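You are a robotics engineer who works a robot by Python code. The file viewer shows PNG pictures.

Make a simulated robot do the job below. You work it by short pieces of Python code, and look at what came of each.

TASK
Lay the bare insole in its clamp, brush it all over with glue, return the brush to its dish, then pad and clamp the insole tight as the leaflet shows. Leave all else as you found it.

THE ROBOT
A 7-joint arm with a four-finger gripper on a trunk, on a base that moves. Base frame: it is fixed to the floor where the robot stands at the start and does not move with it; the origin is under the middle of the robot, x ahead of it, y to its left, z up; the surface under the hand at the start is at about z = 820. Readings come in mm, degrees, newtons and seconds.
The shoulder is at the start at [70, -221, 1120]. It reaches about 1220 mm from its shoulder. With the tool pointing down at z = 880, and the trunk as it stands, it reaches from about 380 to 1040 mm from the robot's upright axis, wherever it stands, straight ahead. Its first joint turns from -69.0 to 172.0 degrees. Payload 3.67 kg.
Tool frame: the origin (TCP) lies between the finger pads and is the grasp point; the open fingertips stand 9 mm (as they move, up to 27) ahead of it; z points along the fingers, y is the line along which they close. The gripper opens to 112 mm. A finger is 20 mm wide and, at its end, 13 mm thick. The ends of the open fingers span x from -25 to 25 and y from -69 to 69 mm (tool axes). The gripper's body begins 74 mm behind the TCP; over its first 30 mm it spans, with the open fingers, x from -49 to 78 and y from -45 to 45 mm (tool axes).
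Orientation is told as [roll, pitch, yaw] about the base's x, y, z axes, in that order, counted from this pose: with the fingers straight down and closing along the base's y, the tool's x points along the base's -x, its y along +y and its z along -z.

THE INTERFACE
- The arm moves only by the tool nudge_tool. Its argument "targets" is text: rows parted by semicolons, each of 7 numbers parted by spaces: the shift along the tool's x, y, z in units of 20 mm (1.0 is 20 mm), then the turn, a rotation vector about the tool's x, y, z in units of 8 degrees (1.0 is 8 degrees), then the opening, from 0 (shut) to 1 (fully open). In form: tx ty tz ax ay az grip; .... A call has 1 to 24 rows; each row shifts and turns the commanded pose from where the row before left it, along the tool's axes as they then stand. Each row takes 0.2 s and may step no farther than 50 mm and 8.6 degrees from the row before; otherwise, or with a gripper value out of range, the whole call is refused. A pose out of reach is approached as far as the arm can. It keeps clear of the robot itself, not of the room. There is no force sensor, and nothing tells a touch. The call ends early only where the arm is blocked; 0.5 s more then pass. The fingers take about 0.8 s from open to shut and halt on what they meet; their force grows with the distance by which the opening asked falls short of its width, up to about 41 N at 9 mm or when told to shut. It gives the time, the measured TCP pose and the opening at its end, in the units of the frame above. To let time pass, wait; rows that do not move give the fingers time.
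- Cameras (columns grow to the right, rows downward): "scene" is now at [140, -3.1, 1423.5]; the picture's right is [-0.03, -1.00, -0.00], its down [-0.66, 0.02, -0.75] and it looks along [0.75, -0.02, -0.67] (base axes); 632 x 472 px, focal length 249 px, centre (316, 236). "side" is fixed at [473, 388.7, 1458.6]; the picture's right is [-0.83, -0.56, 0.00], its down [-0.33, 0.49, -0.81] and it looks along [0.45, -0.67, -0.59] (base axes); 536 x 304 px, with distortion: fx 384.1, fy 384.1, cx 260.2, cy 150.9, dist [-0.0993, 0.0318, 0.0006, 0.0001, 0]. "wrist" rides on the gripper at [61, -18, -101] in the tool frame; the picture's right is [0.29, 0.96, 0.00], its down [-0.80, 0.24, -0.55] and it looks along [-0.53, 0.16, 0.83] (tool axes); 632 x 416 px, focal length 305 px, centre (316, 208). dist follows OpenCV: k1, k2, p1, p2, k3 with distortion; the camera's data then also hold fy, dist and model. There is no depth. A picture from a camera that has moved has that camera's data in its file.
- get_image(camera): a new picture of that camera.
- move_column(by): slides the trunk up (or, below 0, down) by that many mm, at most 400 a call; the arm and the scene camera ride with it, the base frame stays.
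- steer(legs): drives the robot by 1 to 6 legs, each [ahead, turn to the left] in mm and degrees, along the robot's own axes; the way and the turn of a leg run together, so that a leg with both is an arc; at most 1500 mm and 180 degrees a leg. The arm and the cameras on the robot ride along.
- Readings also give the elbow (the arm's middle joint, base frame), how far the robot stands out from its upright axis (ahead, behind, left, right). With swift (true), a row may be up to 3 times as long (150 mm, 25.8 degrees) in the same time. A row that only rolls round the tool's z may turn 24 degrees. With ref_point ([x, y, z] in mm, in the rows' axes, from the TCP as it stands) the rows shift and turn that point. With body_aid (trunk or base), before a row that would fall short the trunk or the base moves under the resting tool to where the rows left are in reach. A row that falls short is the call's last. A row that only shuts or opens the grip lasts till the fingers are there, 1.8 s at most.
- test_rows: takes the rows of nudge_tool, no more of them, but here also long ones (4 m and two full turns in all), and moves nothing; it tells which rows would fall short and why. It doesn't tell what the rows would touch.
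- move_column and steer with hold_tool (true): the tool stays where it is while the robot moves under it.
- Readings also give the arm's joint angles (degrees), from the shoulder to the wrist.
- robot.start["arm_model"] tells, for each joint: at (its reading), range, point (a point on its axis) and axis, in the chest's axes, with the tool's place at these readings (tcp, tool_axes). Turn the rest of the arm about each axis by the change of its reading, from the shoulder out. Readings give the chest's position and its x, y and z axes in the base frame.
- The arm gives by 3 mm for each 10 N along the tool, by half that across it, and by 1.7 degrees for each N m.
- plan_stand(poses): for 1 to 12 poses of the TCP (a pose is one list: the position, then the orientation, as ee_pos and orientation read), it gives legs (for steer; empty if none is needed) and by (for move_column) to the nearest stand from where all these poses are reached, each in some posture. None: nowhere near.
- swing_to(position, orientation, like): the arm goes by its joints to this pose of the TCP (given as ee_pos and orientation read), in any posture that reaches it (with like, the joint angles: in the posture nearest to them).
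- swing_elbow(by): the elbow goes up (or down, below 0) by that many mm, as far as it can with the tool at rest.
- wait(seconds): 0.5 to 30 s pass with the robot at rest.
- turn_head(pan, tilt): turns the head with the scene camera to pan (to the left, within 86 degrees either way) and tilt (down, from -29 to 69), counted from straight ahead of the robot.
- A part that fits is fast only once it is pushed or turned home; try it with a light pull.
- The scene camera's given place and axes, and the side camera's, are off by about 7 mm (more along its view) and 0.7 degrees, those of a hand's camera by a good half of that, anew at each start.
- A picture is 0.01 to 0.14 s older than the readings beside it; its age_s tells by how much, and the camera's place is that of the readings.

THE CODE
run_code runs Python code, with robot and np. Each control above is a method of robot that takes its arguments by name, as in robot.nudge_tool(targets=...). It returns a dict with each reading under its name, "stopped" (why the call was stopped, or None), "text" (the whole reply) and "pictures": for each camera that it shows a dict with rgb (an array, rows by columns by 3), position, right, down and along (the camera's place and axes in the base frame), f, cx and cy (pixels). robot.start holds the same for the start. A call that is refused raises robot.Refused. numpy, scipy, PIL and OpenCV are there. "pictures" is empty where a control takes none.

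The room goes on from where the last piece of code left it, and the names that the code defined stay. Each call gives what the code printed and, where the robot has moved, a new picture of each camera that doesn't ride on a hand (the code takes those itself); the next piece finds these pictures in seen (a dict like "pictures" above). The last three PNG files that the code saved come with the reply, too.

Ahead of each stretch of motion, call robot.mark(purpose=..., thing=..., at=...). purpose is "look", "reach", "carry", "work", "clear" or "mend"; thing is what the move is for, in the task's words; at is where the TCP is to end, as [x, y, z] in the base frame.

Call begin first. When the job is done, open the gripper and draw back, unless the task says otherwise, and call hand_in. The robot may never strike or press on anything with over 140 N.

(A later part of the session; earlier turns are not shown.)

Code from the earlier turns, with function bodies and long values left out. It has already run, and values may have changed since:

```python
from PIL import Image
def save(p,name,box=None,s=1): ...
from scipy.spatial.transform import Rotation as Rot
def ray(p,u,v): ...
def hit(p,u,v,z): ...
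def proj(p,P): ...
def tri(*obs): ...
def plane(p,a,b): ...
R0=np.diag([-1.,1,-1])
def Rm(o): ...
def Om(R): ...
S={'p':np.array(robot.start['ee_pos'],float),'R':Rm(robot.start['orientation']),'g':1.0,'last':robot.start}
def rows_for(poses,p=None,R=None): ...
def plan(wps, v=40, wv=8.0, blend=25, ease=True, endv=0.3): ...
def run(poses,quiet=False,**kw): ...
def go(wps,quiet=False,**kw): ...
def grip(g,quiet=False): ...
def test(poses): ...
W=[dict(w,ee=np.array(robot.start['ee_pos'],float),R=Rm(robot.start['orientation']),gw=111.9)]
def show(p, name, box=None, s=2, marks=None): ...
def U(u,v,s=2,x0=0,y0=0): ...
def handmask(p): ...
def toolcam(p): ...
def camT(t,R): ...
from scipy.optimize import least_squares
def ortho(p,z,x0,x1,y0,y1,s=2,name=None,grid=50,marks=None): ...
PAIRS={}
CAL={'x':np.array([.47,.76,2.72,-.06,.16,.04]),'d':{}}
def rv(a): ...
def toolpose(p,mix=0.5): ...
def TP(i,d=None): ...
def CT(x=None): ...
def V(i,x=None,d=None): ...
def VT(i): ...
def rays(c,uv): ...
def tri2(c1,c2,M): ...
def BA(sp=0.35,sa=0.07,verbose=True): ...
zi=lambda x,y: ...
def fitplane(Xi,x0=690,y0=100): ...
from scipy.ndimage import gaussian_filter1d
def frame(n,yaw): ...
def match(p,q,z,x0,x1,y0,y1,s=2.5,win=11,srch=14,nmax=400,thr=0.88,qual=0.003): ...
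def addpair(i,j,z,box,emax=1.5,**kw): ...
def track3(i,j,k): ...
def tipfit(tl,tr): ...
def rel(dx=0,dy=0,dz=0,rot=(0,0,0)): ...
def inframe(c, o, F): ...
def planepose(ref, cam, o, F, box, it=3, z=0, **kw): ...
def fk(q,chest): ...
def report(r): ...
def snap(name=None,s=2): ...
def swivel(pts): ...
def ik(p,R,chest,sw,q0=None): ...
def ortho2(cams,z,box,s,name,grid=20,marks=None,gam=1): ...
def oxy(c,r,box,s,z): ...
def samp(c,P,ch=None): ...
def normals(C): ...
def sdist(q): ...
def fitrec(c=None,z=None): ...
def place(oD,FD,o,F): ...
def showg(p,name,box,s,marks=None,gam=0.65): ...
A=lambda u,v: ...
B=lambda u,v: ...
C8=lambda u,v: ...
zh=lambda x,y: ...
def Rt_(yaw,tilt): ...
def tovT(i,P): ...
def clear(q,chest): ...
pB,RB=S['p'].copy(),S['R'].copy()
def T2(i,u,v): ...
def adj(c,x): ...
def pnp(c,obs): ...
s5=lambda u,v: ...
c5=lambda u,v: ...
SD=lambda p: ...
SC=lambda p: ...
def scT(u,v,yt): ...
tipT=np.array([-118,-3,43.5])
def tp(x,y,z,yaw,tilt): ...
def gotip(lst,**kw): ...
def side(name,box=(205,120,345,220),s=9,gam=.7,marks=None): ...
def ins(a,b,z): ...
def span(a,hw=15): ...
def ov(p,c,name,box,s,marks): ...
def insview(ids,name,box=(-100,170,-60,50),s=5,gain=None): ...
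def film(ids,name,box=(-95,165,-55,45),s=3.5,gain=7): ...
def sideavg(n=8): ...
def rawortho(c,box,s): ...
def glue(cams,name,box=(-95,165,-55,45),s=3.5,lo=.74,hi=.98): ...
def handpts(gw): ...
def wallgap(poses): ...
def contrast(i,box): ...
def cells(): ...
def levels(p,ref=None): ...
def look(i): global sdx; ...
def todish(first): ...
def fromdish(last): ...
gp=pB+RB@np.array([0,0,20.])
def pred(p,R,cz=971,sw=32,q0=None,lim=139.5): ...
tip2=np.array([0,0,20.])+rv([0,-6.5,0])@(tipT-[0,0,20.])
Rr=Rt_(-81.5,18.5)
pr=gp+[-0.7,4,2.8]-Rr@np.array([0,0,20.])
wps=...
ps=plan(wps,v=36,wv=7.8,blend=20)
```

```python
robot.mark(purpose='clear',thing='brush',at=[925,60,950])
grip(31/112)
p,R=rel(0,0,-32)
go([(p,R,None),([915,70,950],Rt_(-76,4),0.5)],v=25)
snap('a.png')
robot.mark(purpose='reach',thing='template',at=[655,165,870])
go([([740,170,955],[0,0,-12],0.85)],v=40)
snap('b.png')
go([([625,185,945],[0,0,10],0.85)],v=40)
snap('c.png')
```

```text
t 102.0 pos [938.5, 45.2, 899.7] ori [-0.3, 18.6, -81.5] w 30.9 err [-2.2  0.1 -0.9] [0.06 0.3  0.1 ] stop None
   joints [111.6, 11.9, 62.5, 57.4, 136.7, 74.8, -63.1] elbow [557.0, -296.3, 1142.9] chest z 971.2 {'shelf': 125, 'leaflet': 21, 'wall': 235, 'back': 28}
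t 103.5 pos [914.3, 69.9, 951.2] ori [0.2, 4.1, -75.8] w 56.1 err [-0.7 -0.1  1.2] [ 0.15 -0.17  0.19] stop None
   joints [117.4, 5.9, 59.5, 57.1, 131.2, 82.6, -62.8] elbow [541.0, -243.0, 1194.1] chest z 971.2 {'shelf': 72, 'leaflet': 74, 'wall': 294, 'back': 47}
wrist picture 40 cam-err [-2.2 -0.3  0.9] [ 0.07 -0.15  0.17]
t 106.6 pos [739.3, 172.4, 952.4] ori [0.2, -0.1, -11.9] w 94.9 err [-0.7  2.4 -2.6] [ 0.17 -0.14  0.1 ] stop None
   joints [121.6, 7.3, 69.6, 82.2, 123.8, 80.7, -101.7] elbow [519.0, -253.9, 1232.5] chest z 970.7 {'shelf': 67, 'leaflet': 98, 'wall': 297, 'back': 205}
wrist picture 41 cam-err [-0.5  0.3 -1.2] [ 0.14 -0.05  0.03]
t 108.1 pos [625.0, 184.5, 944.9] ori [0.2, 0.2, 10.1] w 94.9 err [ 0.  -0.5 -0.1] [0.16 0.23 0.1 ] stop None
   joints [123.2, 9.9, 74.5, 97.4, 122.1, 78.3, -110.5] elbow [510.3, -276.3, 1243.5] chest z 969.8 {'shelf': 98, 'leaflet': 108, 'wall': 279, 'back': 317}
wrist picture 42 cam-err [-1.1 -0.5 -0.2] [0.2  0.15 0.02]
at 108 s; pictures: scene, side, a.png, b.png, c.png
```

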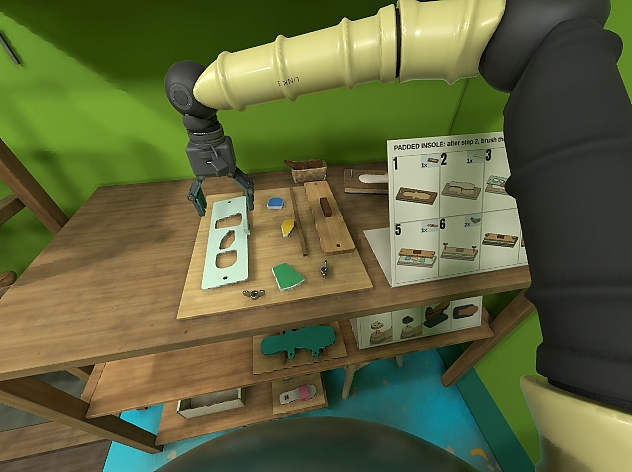

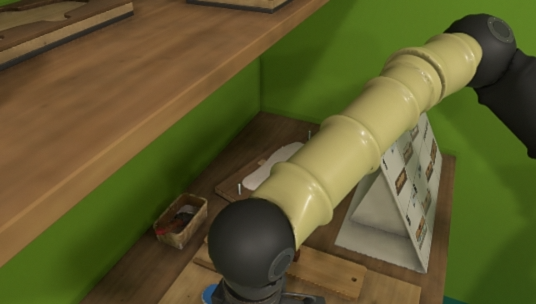

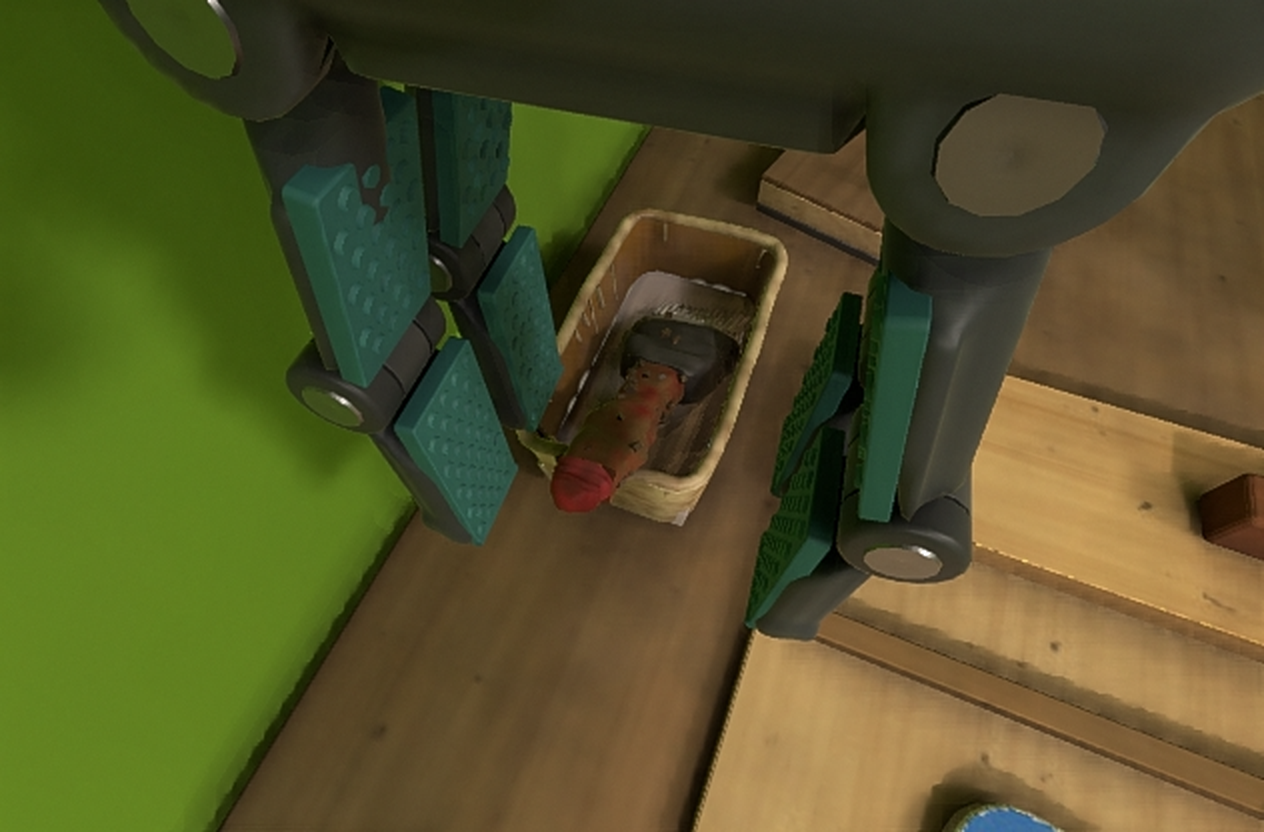

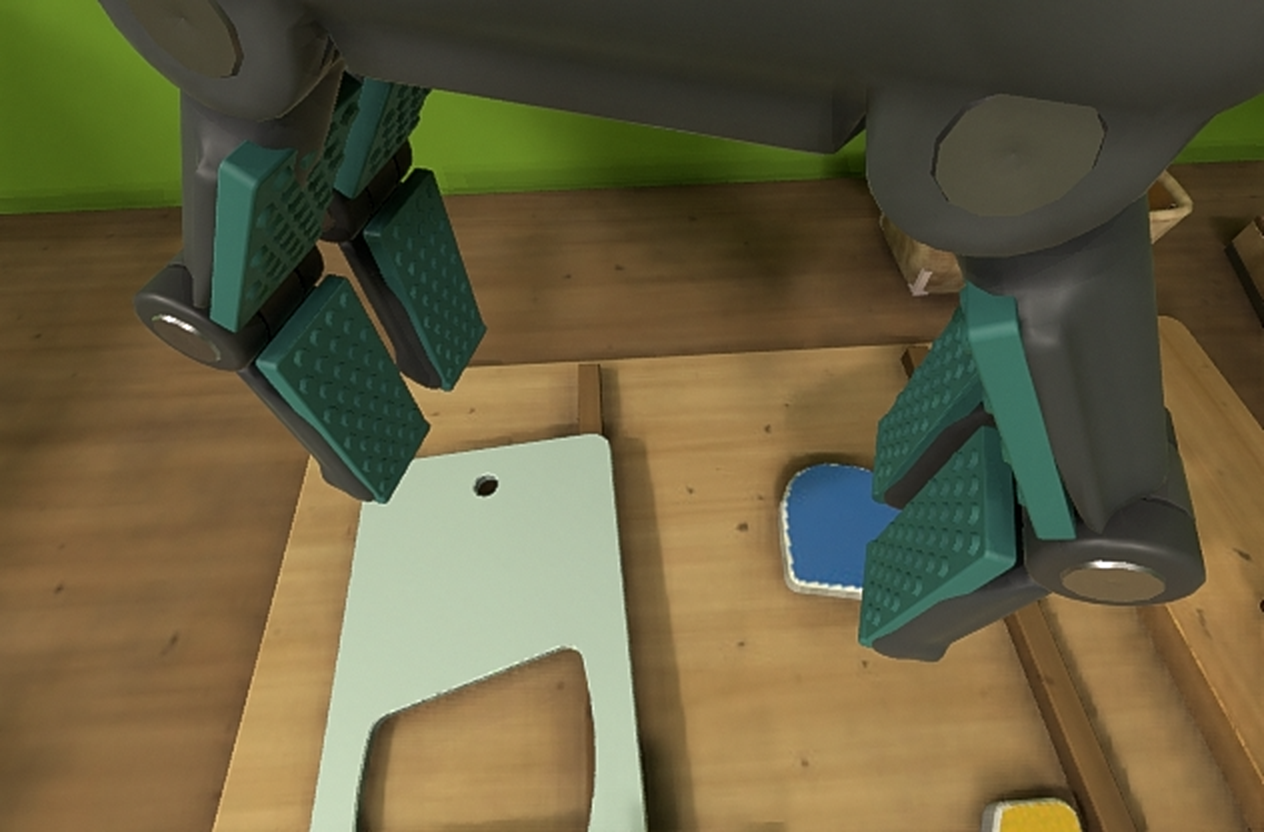

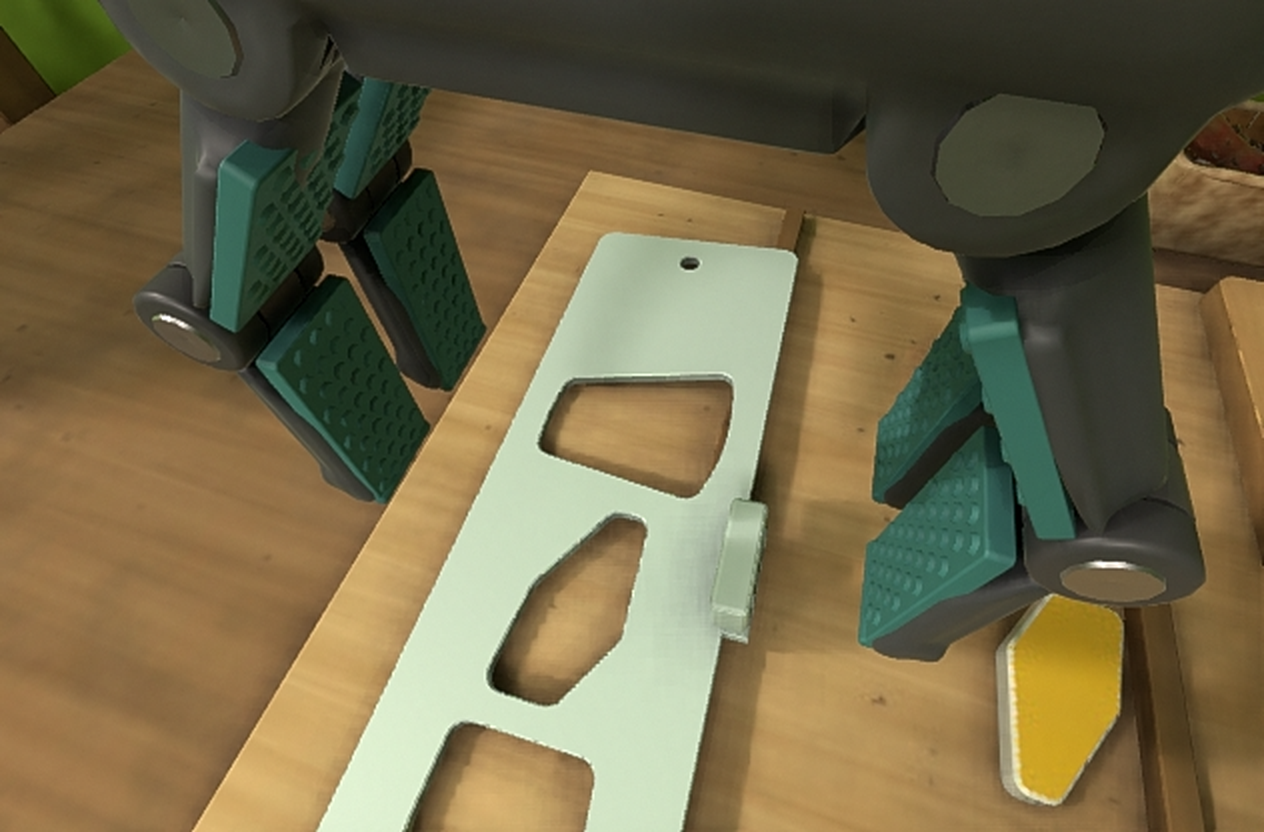

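```python
addpair(41,42,827,(640,900,90,330),qual=0.001)
addpair(2,42,827,(560,900,10,330),qual=0.001)
addpair(2,41,827,(690,900,10,330),qual=0.001)
addpair(1,42,827,(560,900,10,330),qual=0.001)
addpair(16,40,830,(780,1000,-100,130),qual=0.001)
BA(verbose=False)
for k in [(41,42),(2,42),(2,41),(1,42)]:
    X,e=tri2(V(k[0]),V(k[1]),PAIRS[k]);print(k,np.round(np.median(abs(e)),2),np.round(CAL['d'][k[1]],2));print(np.round(X[abs(e)<.6],1).tolist())
zt=lambda x,y: 838.0+0*x
ortho2([V(1),V(2),V(41),V(42)],838.5,(470,830,130,300),2.5,'a.png',grid=20)
```

```text
(41, 42) 22
(2, 42) 15
(2, 41) 11
(1, 42) 5
(16, 40) 14
mount [ 0.47  0.69  2.37 -0.04  0.19 -0.03] +- [0.44 0.27 0.82 0.09 0.09 0.05] tipdz -0.25 cost 83.5
(41, 42) 0.12 [ 0.34  0.11  0.12  0.01 -0.04  0.02]
[[780.6, 231.7, 837.8], [776.0, 237.3, 837.2], [776.9, 232.4, 837.0], [781.3, 238.0, 838.1], [774.4, 134.7, 827.0], [694.5, 252.5, 834.2], [821.4, 122.4, 826.7], [820.8, 252.7, 826.5], [730.3, 134.7, 827.2], [788.9, 126.7, 826.9], [711.1, 196.3, 827.3], [671.1, 272.6, 827.8], [847.0, 193.7, 828.3], [767.9, 305.9, 827.2], [819.0, 192.7, 833.5], [817.5, 124.8, 827.3], [777.6, 137.5, 827.1], [762.0, 290.7, 826.9], [695.9, 202.2, 826.6], [741.9, 286.2, 828.5], [741.5, 291.0, 827.3], [782.3, 164.6, 827.2]]
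(2, 42) 0.1 [ 0.34  0.11  0.12  0.01 -0.04  0.02]
[[779.9, 232.6, 837.2], [779.4, 239.4, 836.2], [645.8, 192.8, 839.8], [776.6, 234.1, 836.6], [717.6, 189.1, 840.4], [572.4, 175.8, 839.7], [579.3, 215.7, 836.5], [782.6, 237.4, 837.1], [689.3, 40.3, 837.2], [581.9, 193.0, 838.8], [689.3, 59.0, 834.4], [842.2, 208.1, 834.1], [822.7, 253.4, 825.2], [665.6, 182.4, 841.0], [786.6, 284.7, 831.4]]
(2, 41) 0.12 [-0.05  0.03  0.13  0.01  0.01 -0.02]
[[779.7, 232.3, 837.6], [778.5, 239.0, 837.0], [730.0, 135.0, 829.1], [775.7, 233.5, 837.7], [718.8, 189.8, 838.9], [782.7, 237.7, 836.6], [820.6, 252.2, 827.3], [840.0, 196.5, 832.8], [849.8, 187.2, 827.6], [805.9, 178.9, 825.9]]
(1, 42) 0.14 [ 0.34  0.11  0.12  0.01 -0.04  0.02]
[[782.9, 238.1, 836.7], [837.6, 207.9, 836.3], [848.2, 189.8, 831.4], [823.0, 253.0, 826.7], [577.4, 321.2, 818.3]]
at 108 s; pictures: a.png
```

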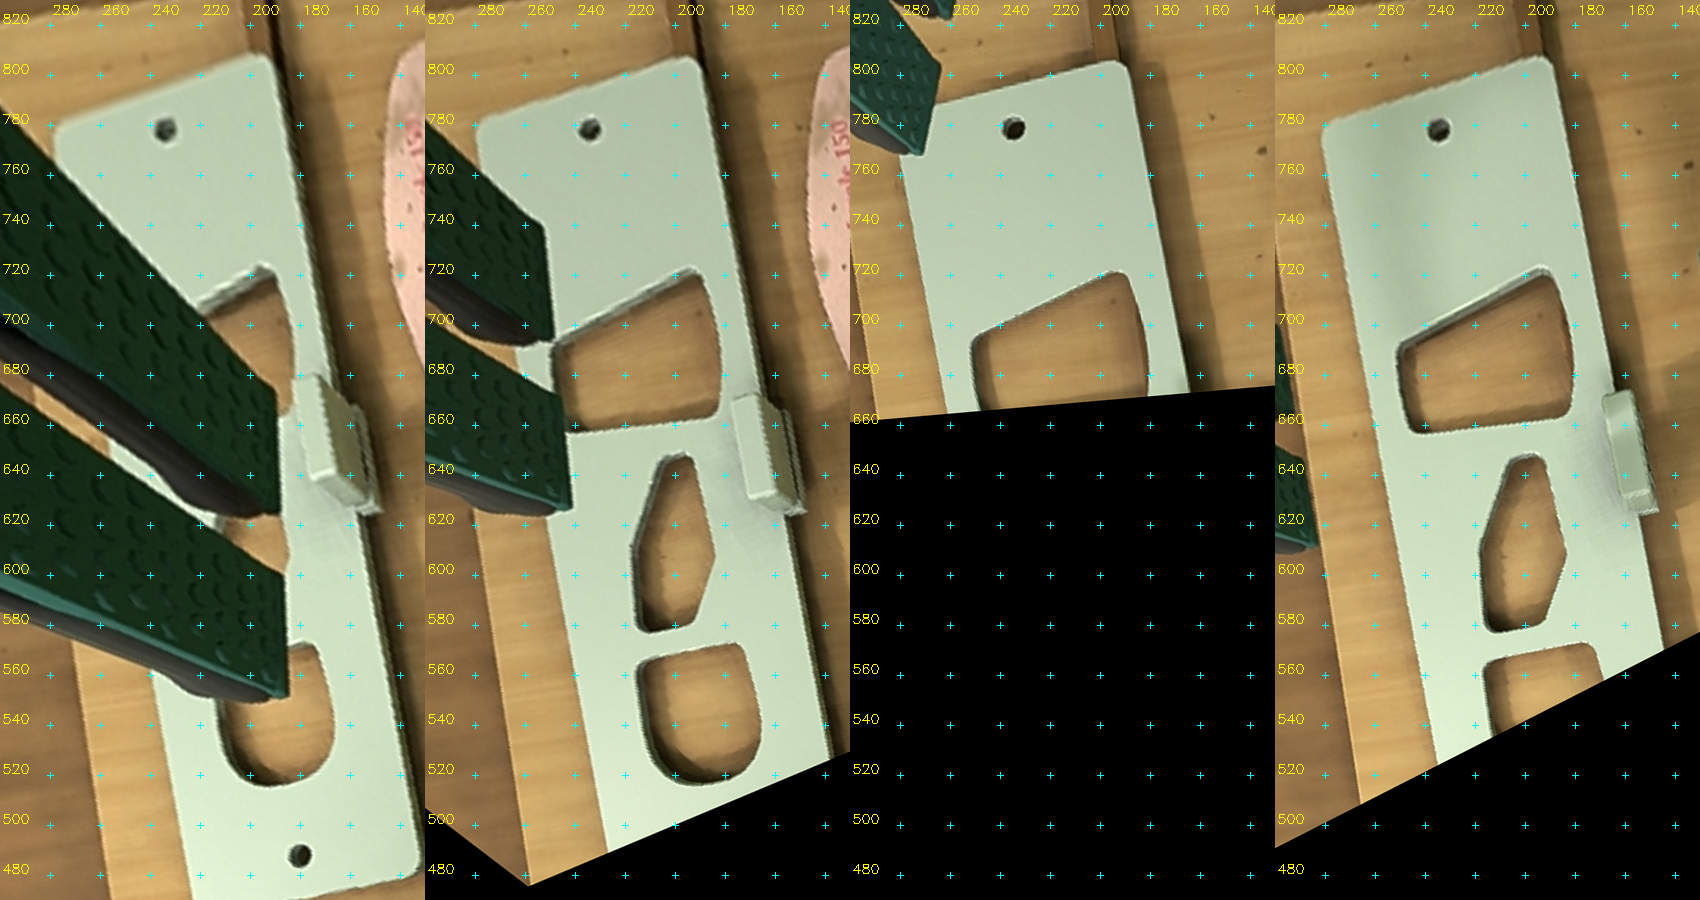

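```python
def edges(c,P,N,rng=3.0,ch=(0,0.3,0.7),sign=-1,ming=8):
    ds=np.arange(-rng,rng+.01,.1);pr=samp(c,P[:,None]+N[:,None]*ds[None,:,None],list(ch))
    g=sign*gaussian_filter1d(pr,2.5,axis=1,order=1)*10;j=g.argmax(1);k=(j>1)&(j<len(ds)-2)&(g.max(1)>ming)
    uv=proj(c,P+N*ds[j][:,None]);k&=(uv[:,0]>3)&(uv[:,0]<629)&(uv[:,1]>3)&(uv[:,1]<413)
    return uv,k,pr
def hits(c,uv,z=0):
    d=rays(c,np.asarray(uv,float));return c['position']+d*((z-c['position'][2])/d[:,2])[:,None]
def ismint(c,P):
    r,g,b=[samp(c,P,ch) for ch in([1,0,0],[0,1,0],[0,0,1])];return (g>r+3)&(r>120)
def iswood(c,P):
    r,g,b=[samp(c,P,ch) for ch in([1,0,0],[0,1,0],[0,0,1])];return (r>g+12)
def tframe(x): return np.array(x[:3]),Rot.from_euler('xyz',x[3:6],degrees=True).as_matrix()
xT=np.array([634,207,837.3,-6,0,10.3,330,92,294.])
for it in range(4):
    o,F=tframe(xT);Lh,Wh,Hh=xT[6]/2,xT[7]/2,xT[8]/2;E=[]
    for i in (1,2,41,42):
        c=inframe(V(i),o,F)
        for nm,P,N in (('L',[[a,Wh,0] for a in np.arange(-150,151,6)],[0,1,0]),('R',[[a,-Wh,0] for a in np.arange(-150,151,6) if abs(a)>45],[0,-1,0]),('F',[[Lh,b,0] for b in np.arange(-36,37,4)],[1,0,0]),('N',[[-Lh,b,0] for b in np.arange(-36,37,4)],[-1,0,0])):
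            P=np.array(P,float);N=np.tile(np.array(N,float),(len(P),1));uv,k,_=edges(c,P,N,5 if it==0 else 2);k&=ismint(c,P-N*5)&iswood(c,P+N*9)
            if k.any(): E.append((i,nm,uv[k]))
        for nm,a in (('H1',Hh),('H0',-Hh)):
            th=np.linspace(0,2*np.pi,24,endpoint=False);N=-np.c_[np.cos(th),np.sin(th),0*th];P=np.array([a,0,0])-N*4.6
            uv,k,_=edges(c,P,N,2.5 if it==0 else 1.3);k&=ismint(c,P-N*4)
            if k.sum()>12: E.append((i,nm,uv[k]))
    def f(x,rep=False):
        o,F=tframe(x);out=[]
        for i,nm,uv in E:
            q=hits(inframe(V(i),o,F),uv)
            r={'L':lambda:q[:,1]-x[7]/2,'R':lambda:-q[:,1]-x[7]/2,'F':lambda:q[:,0]-x[6]/2,'N':lambda:-q[:,0]-x[6]/2,'H1':lambda:np.hypot(q[:,0]-x[8]/2,q[:,1])-x[9],'H0':lambda:np.hypot(q[:,0]+x[8]/2,q[:,1])-x[9]}[nm]()
            out.append(r)
            if rep: print(i,nm,len(r),np.round(np.median(r),2),np.round(np.std(r),2))
        return np.concatenate(out)
    r=least_squares(f,np.r_[xT[:9],4.6],loss='soft_l1',f_scale=.3);xT=r.x;print(np.round(xT,2))
f(xT,True)
oT,FT=tframe(xT)
ortho2([inframe(V(i),oT,FT) for i in (1,2,41,42)],0,(-175,175,-65,55),3.3,'a.png',grid=20,marks=[[s_*xT[8]/2+4.6*np.cos(t),4.6*np.sin(t)] for s_ in(-1,1) for t in np.arange(0,6.3,.8)])
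```

```text
[ 6.3368e+02  2.0736e+02  8.3802e+02 -5.9600e+00  2.8000e-01  1.0670e+01
  3.3085e+02  9.9410e+01  2.9659e+02  4.5500e+00]
[ 6.3368e+02  2.0748e+02  8.3790e+02 -5.9000e+00  2.2000e-01  1.0690e+01
  3.3070e+02  9.9730e+01  2.9659e+02  4.5800e+00]
[ 6.3368e+02  2.0750e+02  8.3786e+02 -5.8900e+00  2.1000e-01  1.0690e+01
  3.3071e+02  9.9730e+01  2.9659e+02  4.5800e+00]
[ 6.3368e+02  2.0749e+02  8.3787e+02 -5.9000e+00  2.1000e-01  1.0690e+01
  3.3071e+02  9.9730e+01  2.9658e+02  4.5800e+00]
1 L 15 0.1 0.13
1 R 36 0.05 0.19
1 F 19 -0.0 0.45
1 N 19 -0.1 0.26
1 H1 24 0.07 0.2
1 H0 24 0.02 0.3
2 L 23 -0.1 0.09
2 R 30 -0.0 0.15
2 F 19 0.2 0.33
2 H1 24 -0.18 0.28
41 L 17 -0.0 0.14
41 R 18 -0.0 0.09
41 F 16 -0.0 0.18
41 H1 24 0.12 0.23
42 L 42 0.0 0.15
42 R 23 -0.0 0.07
42 F 19 -0.11 0.26
42 H1 24 0.02 0.23
at 108 s; pictures: a.png
```

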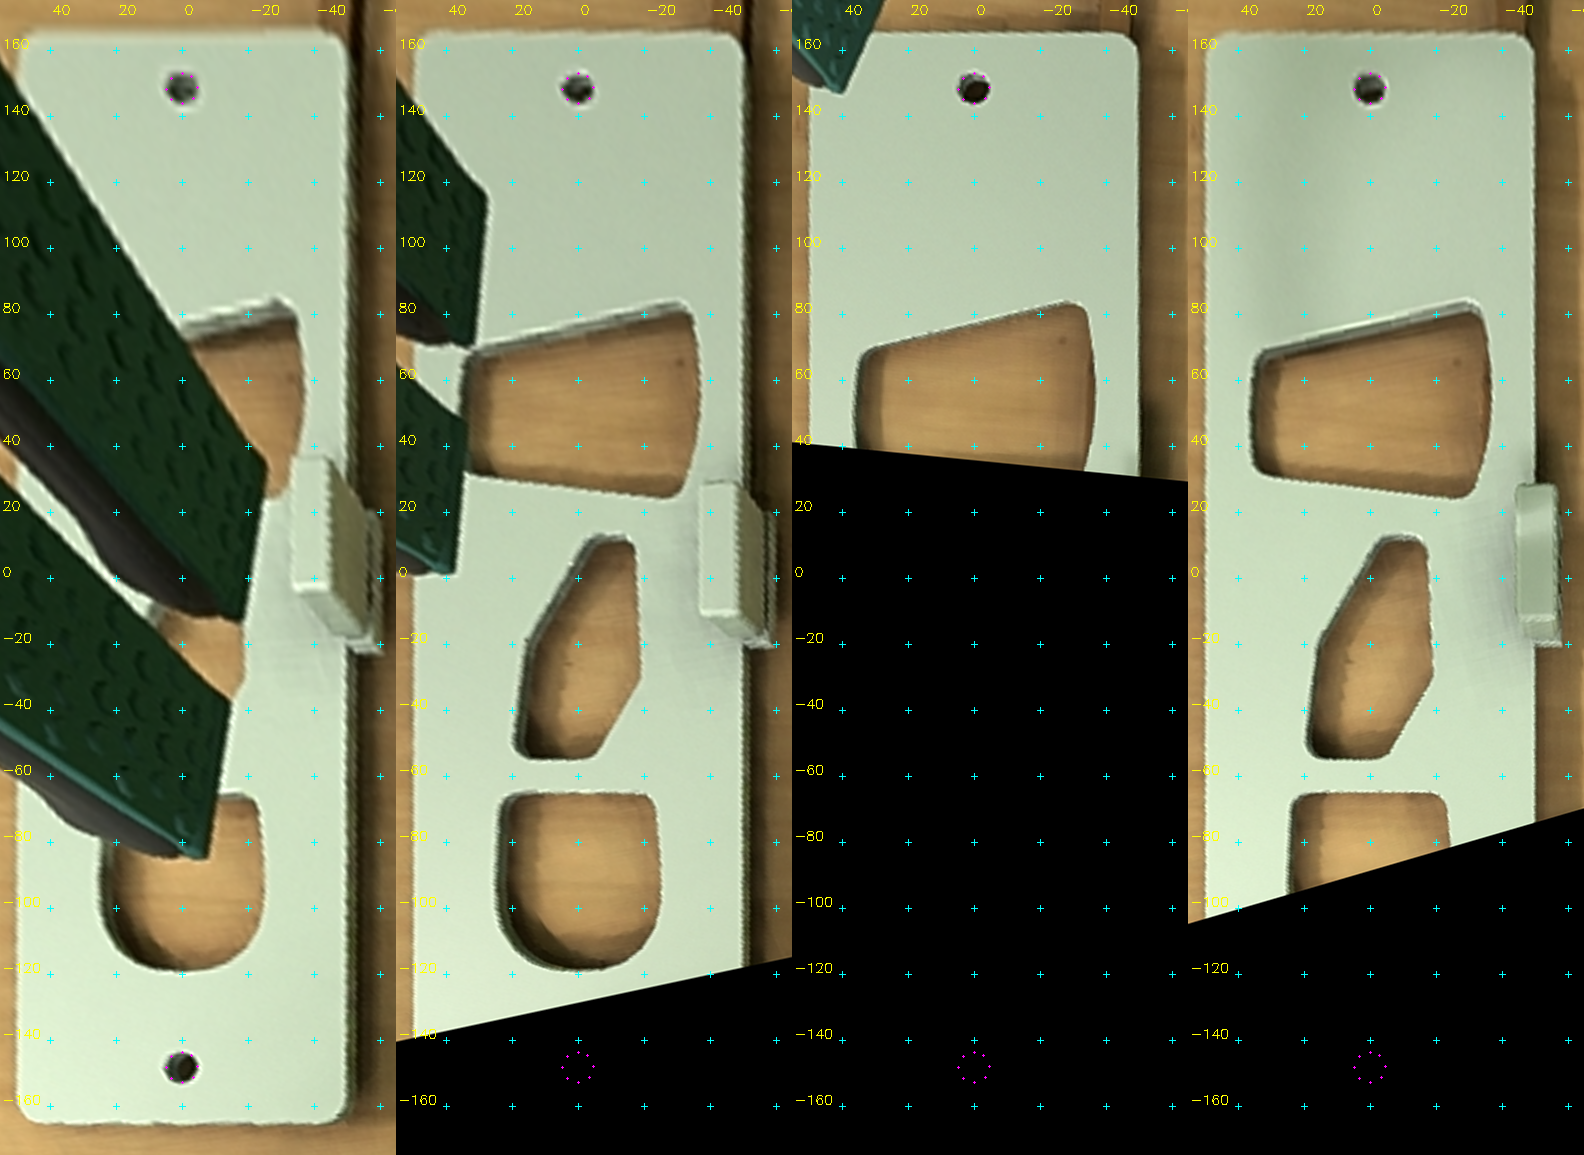

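```python
bx=(-175,175,-65,55)
def TT(i,k,c,r): 
    cam=inframe(V(i),oT,FT);return (cam,*proj(cam,oxy(c-396*k,r,bx,3.3,0)))
print(tri(TT(1,0,293,588),TT(2,1,699,614),TT(42,3,1516,615)))
print(tri(TT(1,0,327,588),TT(2,1,733,614),TT(42,3,1556,618)))
print(tri(TT(1,0,295,458),TT(2,1,701,481),TT(42,3,1518,485)))
print(tri(TT(1,0,328,456),TT(2,1,734,481),TT(42,3,1556,485)))
# window outlines (top edge) from occluding sides
def window(c0,views,r0=20):
    th=np.linspace(0,2*np.pi,90,endpoint=False);N=np.c_[np.cos(th),np.sin(th),0*th];out=[]
    for i in views:
        c=inframe(V(i),oT,FT);ds=np.arange(5,50,.1);P=np.array([*c0,0])+N[:,None]*ds[None,:,None]
        b=gaussian_filter1d(samp(c,P,[0,.3,.7]),2,axis=1);rr=[]
        for k in range(90):
            j=np.argmax(b[k]>168);top=np.median(b[k,j+12:j+30]) if j<400 else 180;g=np.gradient(b[k]);lo=max(j-12,0);rr.append(ds[lo+g[lo:j+4].argmax()])
        out.append(rr)
    return N,np.array(out)
WIN={}
for nm,c0,vs in (('blue',(-90,0),(2,)),('yellow',(-25,-1),(2,42)),('green',(52,-3),(2,42))):
    N,rr=window(c0,vs);WIN[nm]=np.array([*c0,0])+N*rr.max(0)[:,None]
ortho2([inframe(V(i),oT,FT) for i in (2,42)],0,(-130,100,-65,55),5.5,'a.png',grid=20,marks=np.concatenate(list(WIN.values())))
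```

```text
(array([-17.471793  , -45.54799384,  17.69307114]), [0.1, 0.5, 0.4])
(array([-18.83655549, -56.37757797,  19.90733602]), [0.4, 0.5, 0.4])
(array([ 19.03615137, -46.16065972,  17.7567393 ]), [0.1, 0.2, 0.2])
(array([ 17.85643586, -56.53835627,  19.78443457]), [0.3, 0.4, 0.2])
at 108 s; pictures: a.png
```

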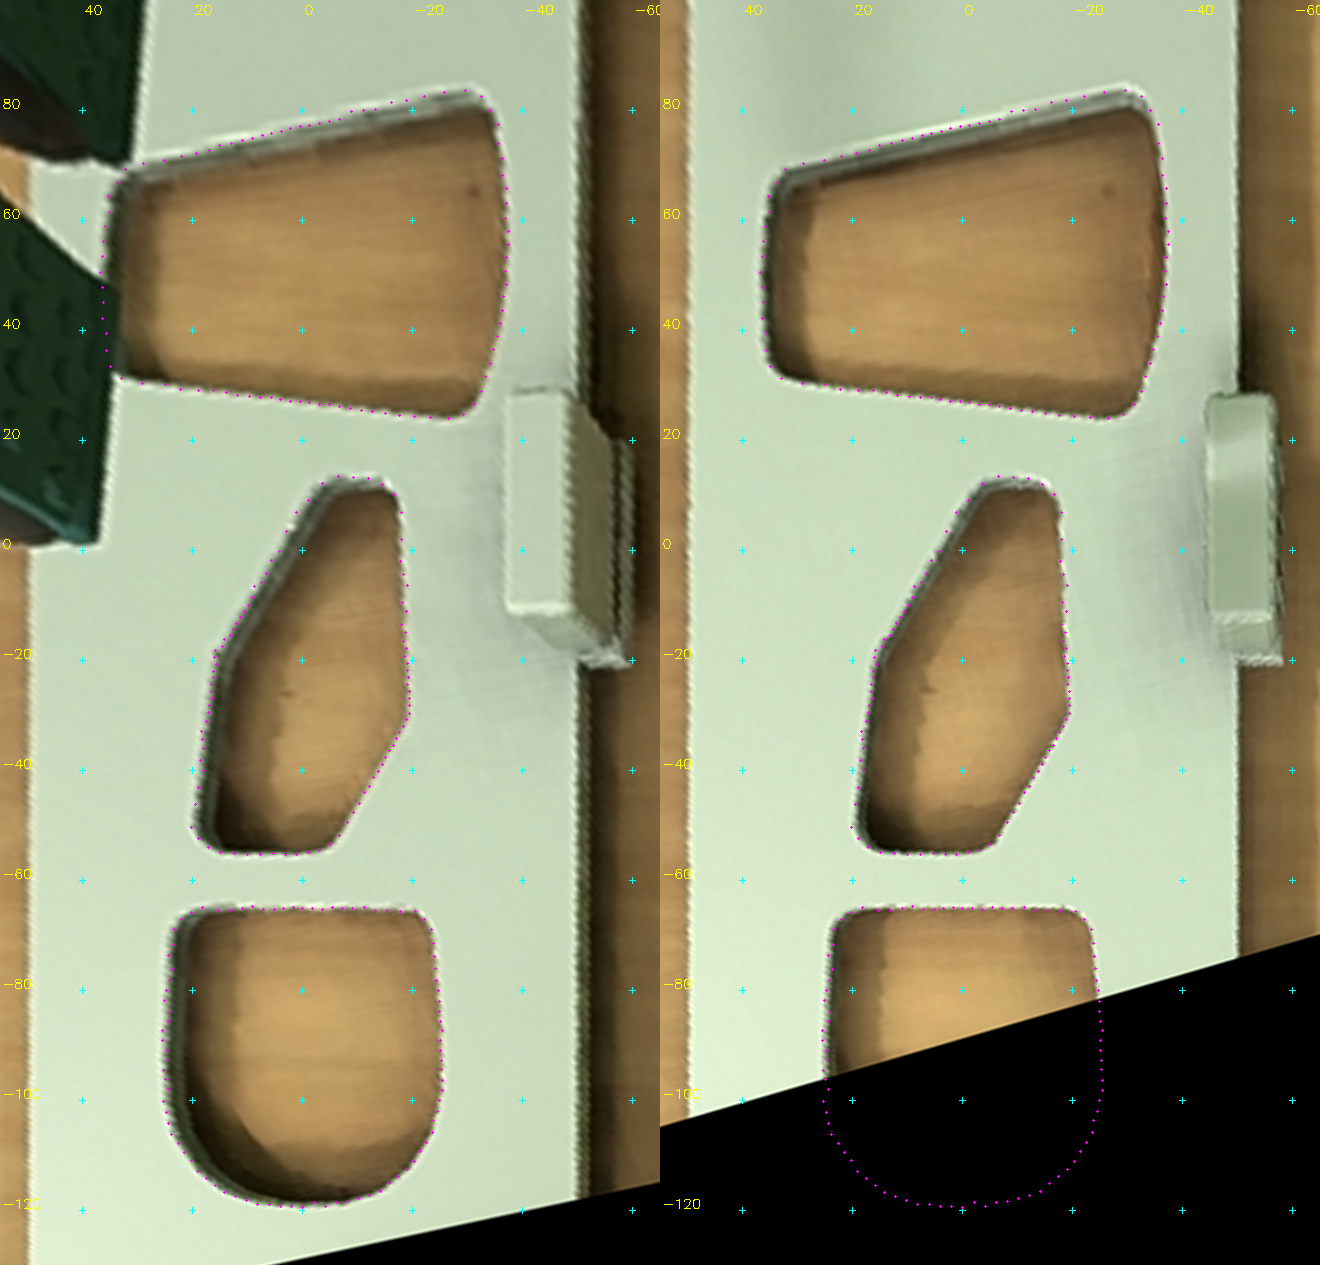

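```python
RT=FT@R0;pT=oT+FT@np.array([0,-51.2,29.3]);print(pT,Om(RT))
robot.mark(purpose='reach',thing='template',at=list(np.round(pT)))
go([(pT+FT[:,2]*45,RT,30/112),(pT+FT[:,2]*22,RT,30/112)],v=22)
snap('a.png')
# template pose in the tool frame from its edges
def tplpts():
    P=[];N=[]
    for nm,w_ in WIN.items():
        w2=np.c_[gaussian_filter1d(w_[:,:2],.7,axis=0,mode='wrap'),w_[:,2]];P.append(w2);N.append(-normals(w2))
    a=np.arange(-155,156,4.);P.append(np.c_[a,0*a+xT[7]/2,0*a]);N.append(np.tile([0,1.,0],(len(a),1)))
    a=a[abs(a)>26];P.append(np.c_[a,0*a-xT[7]/2,0*a]);N.append(np.tile([0,-1.,0],(len(a),1)))
    b=np.arange(-42,43,3.)
    for s_ in(1,-1): P.append(np.c_[0*b+s_*xT[6]/2,b,0*b]);N.append(np.tile([s_,0.,0],(len(b),1)))
    return np.concatenate(P),np.concatenate(N)
TPP,TPN=tplpts()
def edgefit(cam,o,F,P,N,ok,rngs=(3,1.5,1.0),free=(0,1,2,3,4,5),name=None,ch=(0,.3,.7),ming=8,box=(-175,175,-65,55),s=3.5,sign=-1):
    for rg in rngs:
        c=inframe(cam,o,F);uv,k,_=edges(c,P,N,rg,ch=ch,ming=ming,sign=sign);k&=ok(c,P,N)
        def f(z):
            x=np.zeros(6);x[list(free)]=z;q=hits(inframe(cam,o+F@x[:3],F@rv(x[3:])),uv[k],P[k,2]);return np.r_[((q-P[k])*N[k]).sum(1),z*0.01]
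        r=least_squares(f,np.zeros(len(free)),loss='cauchy',f_scale=.25);x=np.zeros(6);x[list(free)]=r.x;o=o+F@x[:3];F=F@rv(x[3:])
    sdv=np.sqrt(np.diag(np.linalg.inv(r.jac.T@r.jac)))*.2
    print('n',k.sum(),'mad',np.round(np.median(abs(r.fun)),2),'sd',np.round(sdv,2))
    if name:
        c=inframe(cam,o,F);ortho(c,0,*box,s,name,grid=20,marks=hits(c,uv[k],P[k,2]))
    return o,F
def nothand(c,P):
    r,g,b=[samp(c,P,ch) for ch in([1,0,0],[0,1,0],[0,0,1])];return r>g+4
okT=lambda c,P,N: ismint(c,P-N*2.5)&nothand(c,P+N*7)
t,R=TP(43);o,F=edgefit(VT(43),R.T@(oT-t),R.T@FT,TPP,TPN,okT,name='b.png')
print('grasp point in tool',o+F@np.array([0,-51.2,29.3]),Rot.from_matrix(F@R0).as_rotvec(degrees=True))
```

```text
[642.69626895 160.43281302 872.27624935] [-5.90057132  0.21156951 10.68987453]
t 109.5 pos [640.6, 164.4, 893.8] ori [-5.6, 0.1, 10.6] w 29.9 err [-1.8  1.7 -0.4] [ 0.32 -0.05 -0.09] stop None
   joints [121.5, 8.7, 70.4, 97.8, 118.3, 79.2, -111.0] elbow [518.2, -266.7, 1230.3] chest z 969.8 {'shelf': 113, 'leaflet': 80, 'wall': 287, 'back': 304}
wrist picture 43 cam-err [-1.3  1.3 -1. ] [ 0.33 -0.02 -0.06]
n 230 mad 0.1 sd [0.05 0.05 0.1  0.07 0.04 0.03]
grasp point in tool [-0.96236159 -1.22760167 21.7960418 ] [ 0.19616985  0.04097879 -0.07226463]
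at 110 s; pictures: scene, side, a.png, b.png
```

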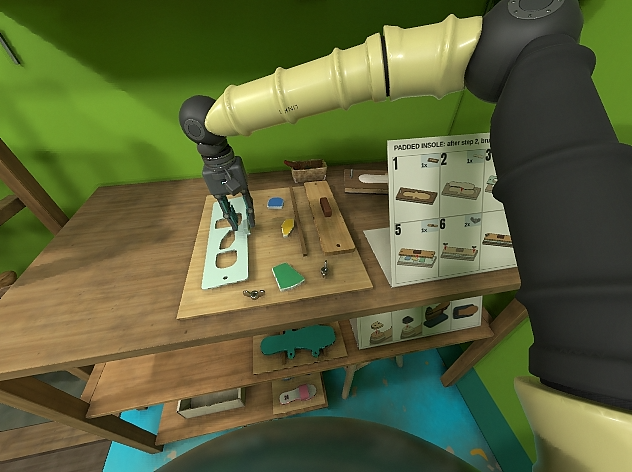

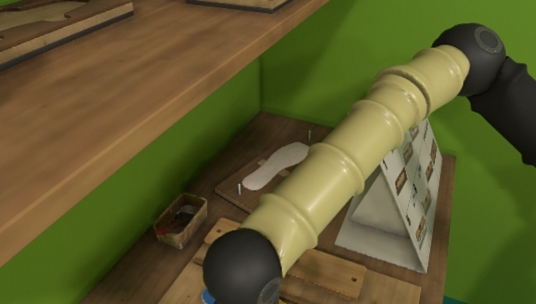

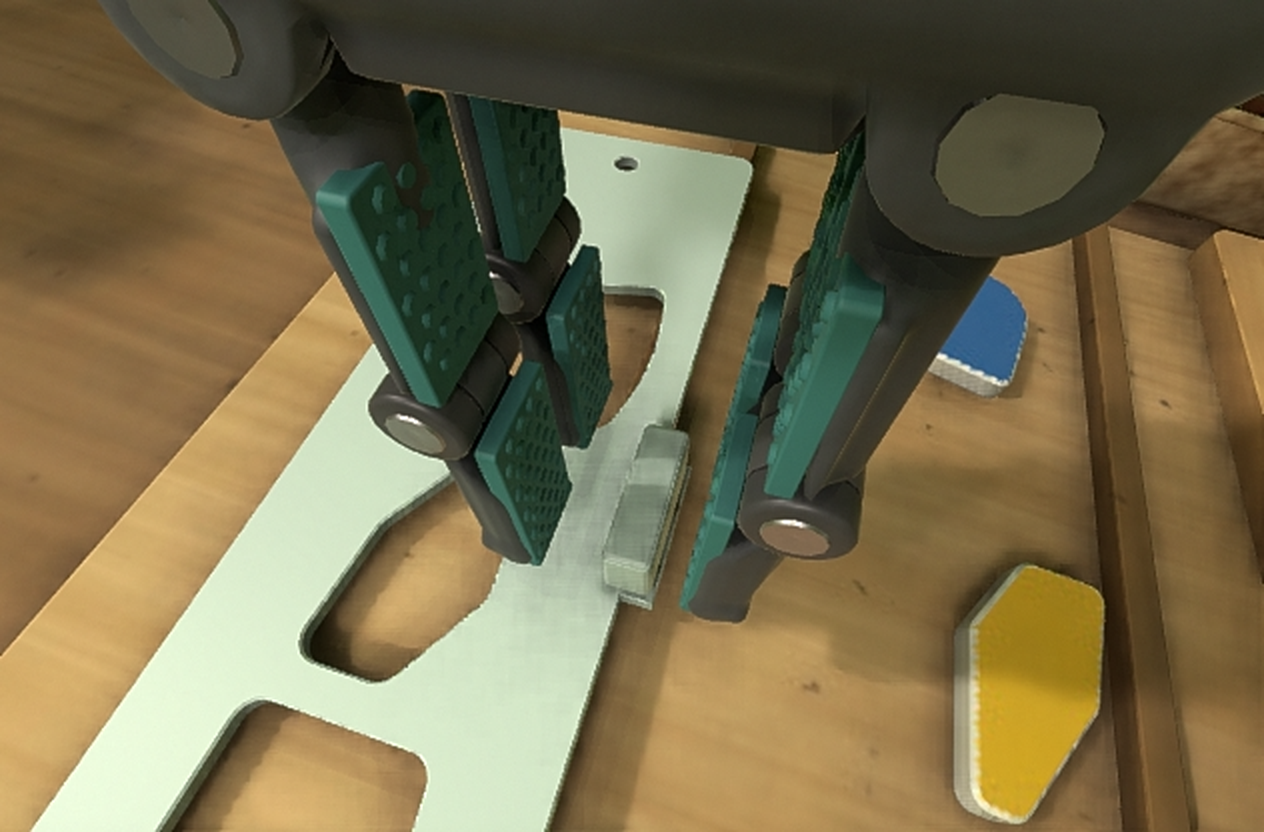

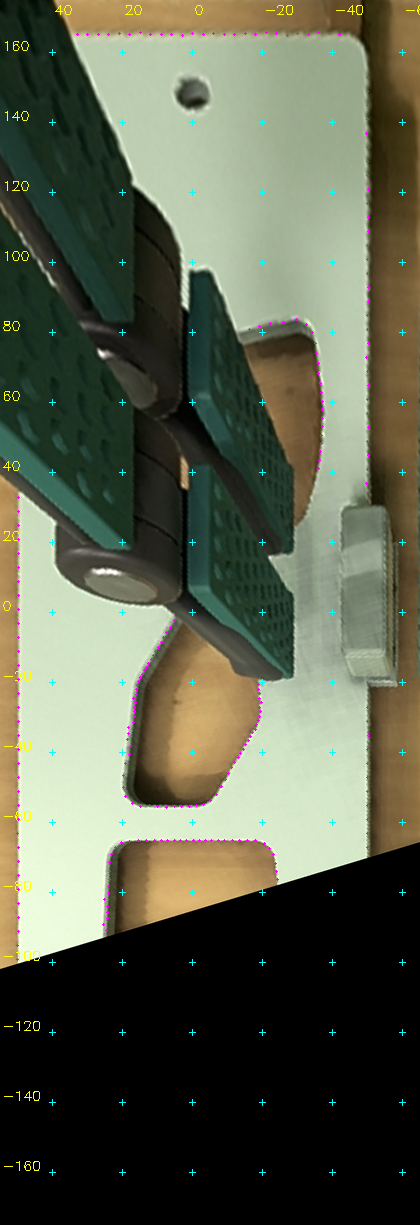

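```python
p,R=rel(-1,-1.2,21.3,(0.2,0,0))
go([(p,R,None)],v=14)
grip(0.0)
robot.mark(purpose='carry',thing='template',at=[835,-293,877])
go([(S['p']+[0,3,22],None,None),([660,140,915],[0,0,5],None)],v=20,wv=4)
snap('a.png')
oTt,FTt=edgefit(VT(44),np.array([0,51.2,29.5]),R0.copy(),TPP,TPN,okT,rngs=(4,2,1.2,1.0),name='b.png')
print(oTt,Rot.from_matrix(FTt@R0).as_rotvec(degrees=True))
```

```text
t 110.4 pos [642.8, 160.0, 873.1] ori [-6.2, 0.3, 10.6] w 29.9 err [-1.1  0.5  0. ] [-0.11  0.07 -0.09] stop None
   joints [120.5, 8.6, 69.4, 98.4, 117.0, 78.3, -110.6] elbow [522.6, -264.4, 1222.8] chest z 969.8 {'shelf': 118, 'leaflet': 68, 'wall': 287, 'back': 303}
t 110.9 pos [642.9, 159.9, 873.2] ori [-6.1, 0.3, 10.8] w 12.1 err [-1.   0.4  0.1] [-0.02  0.09  0.11] stop None
   joints [120.5, 8.6, 69.4, 98.4, 117.0, 78.2, -110.6] elbow [522.6, -264.4, 1222.8] chest z 969.8 {'shelf': 118, 'leaflet': 68, 'wall': 287, 'back': 303}
t 112.5 pos [658.2, 141.1, 915.4] ori [-0.1, -0.1, 5.3] w 12.1 err [-1.8  1.1  0.4] [-0.09 -0.11  0.3 ] stop None
   joints [121.6, 13.4, 71.1, 98.2, 119.6, 76.6, -109.2] elbow [513.9, -308.5, 1232.0] chest z 970.2 {'shelf': 109, 'leaflet': 75, 'wall': 248, 'back': 290}
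wrist picture 44 cam-err [-1.3 -0.6  1. ] [ 0.06 -0.23  0.29]
n 171 mad 0.16 sd [0.06 0.07 0.14 0.12 0.09 0.05]
[-0.413335   50.97816774 28.72998693] [ 0.74288906  0.03272259 -0.10489538]
at 113 s; pictures: scene, side, a.png, b.png
```

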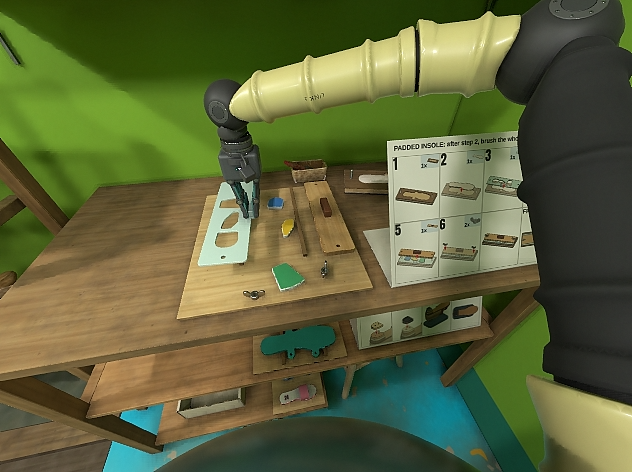

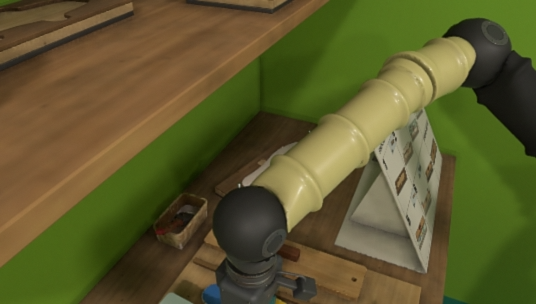

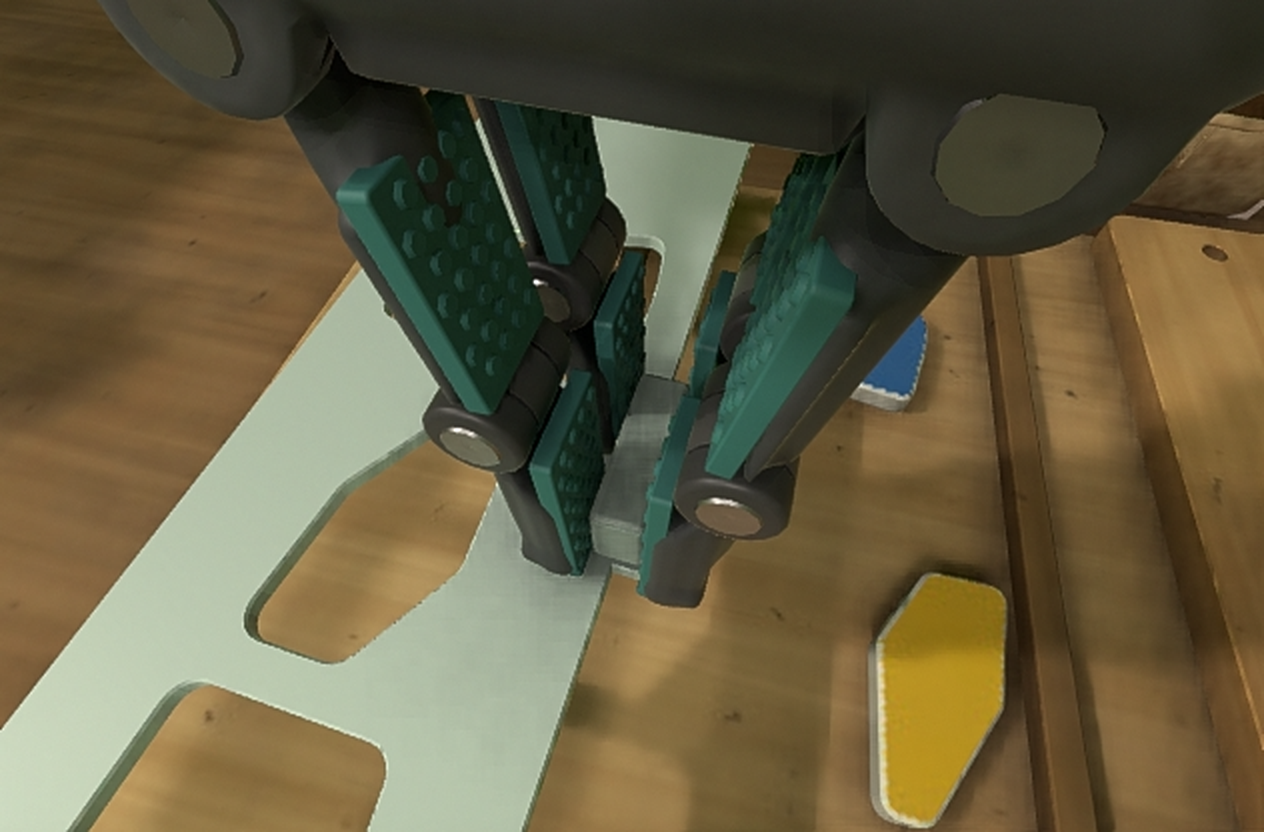

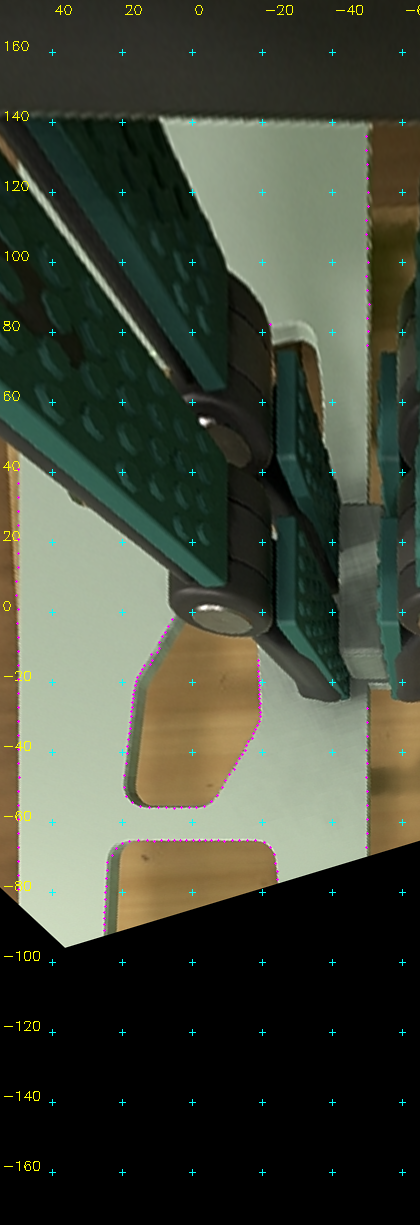

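```python
oC=np.array([886.0,-299.0,842.5]);FC=rv([0,0,-96.0])
ortho2([inframe(V(i),oC,FC) for i in (14,20,15,9)],0,(-185,185,-80,80),2.6,'a.png',grid=20,gam=.6)
ims=[]
for i,bx_ in ((14,(245,376,285,416)),(15,(380,112,420,157)),(20,(35,50,95,90)),(14,(370,62,402,86))):
    showg(W[i],'/tmp/x.png',bx_,10,gam=.7);q=np.array(Image.open('/tmp/x.png'));z=np.zeros((450,600,3),np.uint8);z[:q.shape[0],:q.shape[1]]=q;ims.append(z)
Image.fromarray(np.concatenate([np.concatenate(ims[:2],1),np.concatenate(ims[2:],1)],0)).save('b.png')
```

```text
at 113 s; pictures: a.png, x.png, b.png
```

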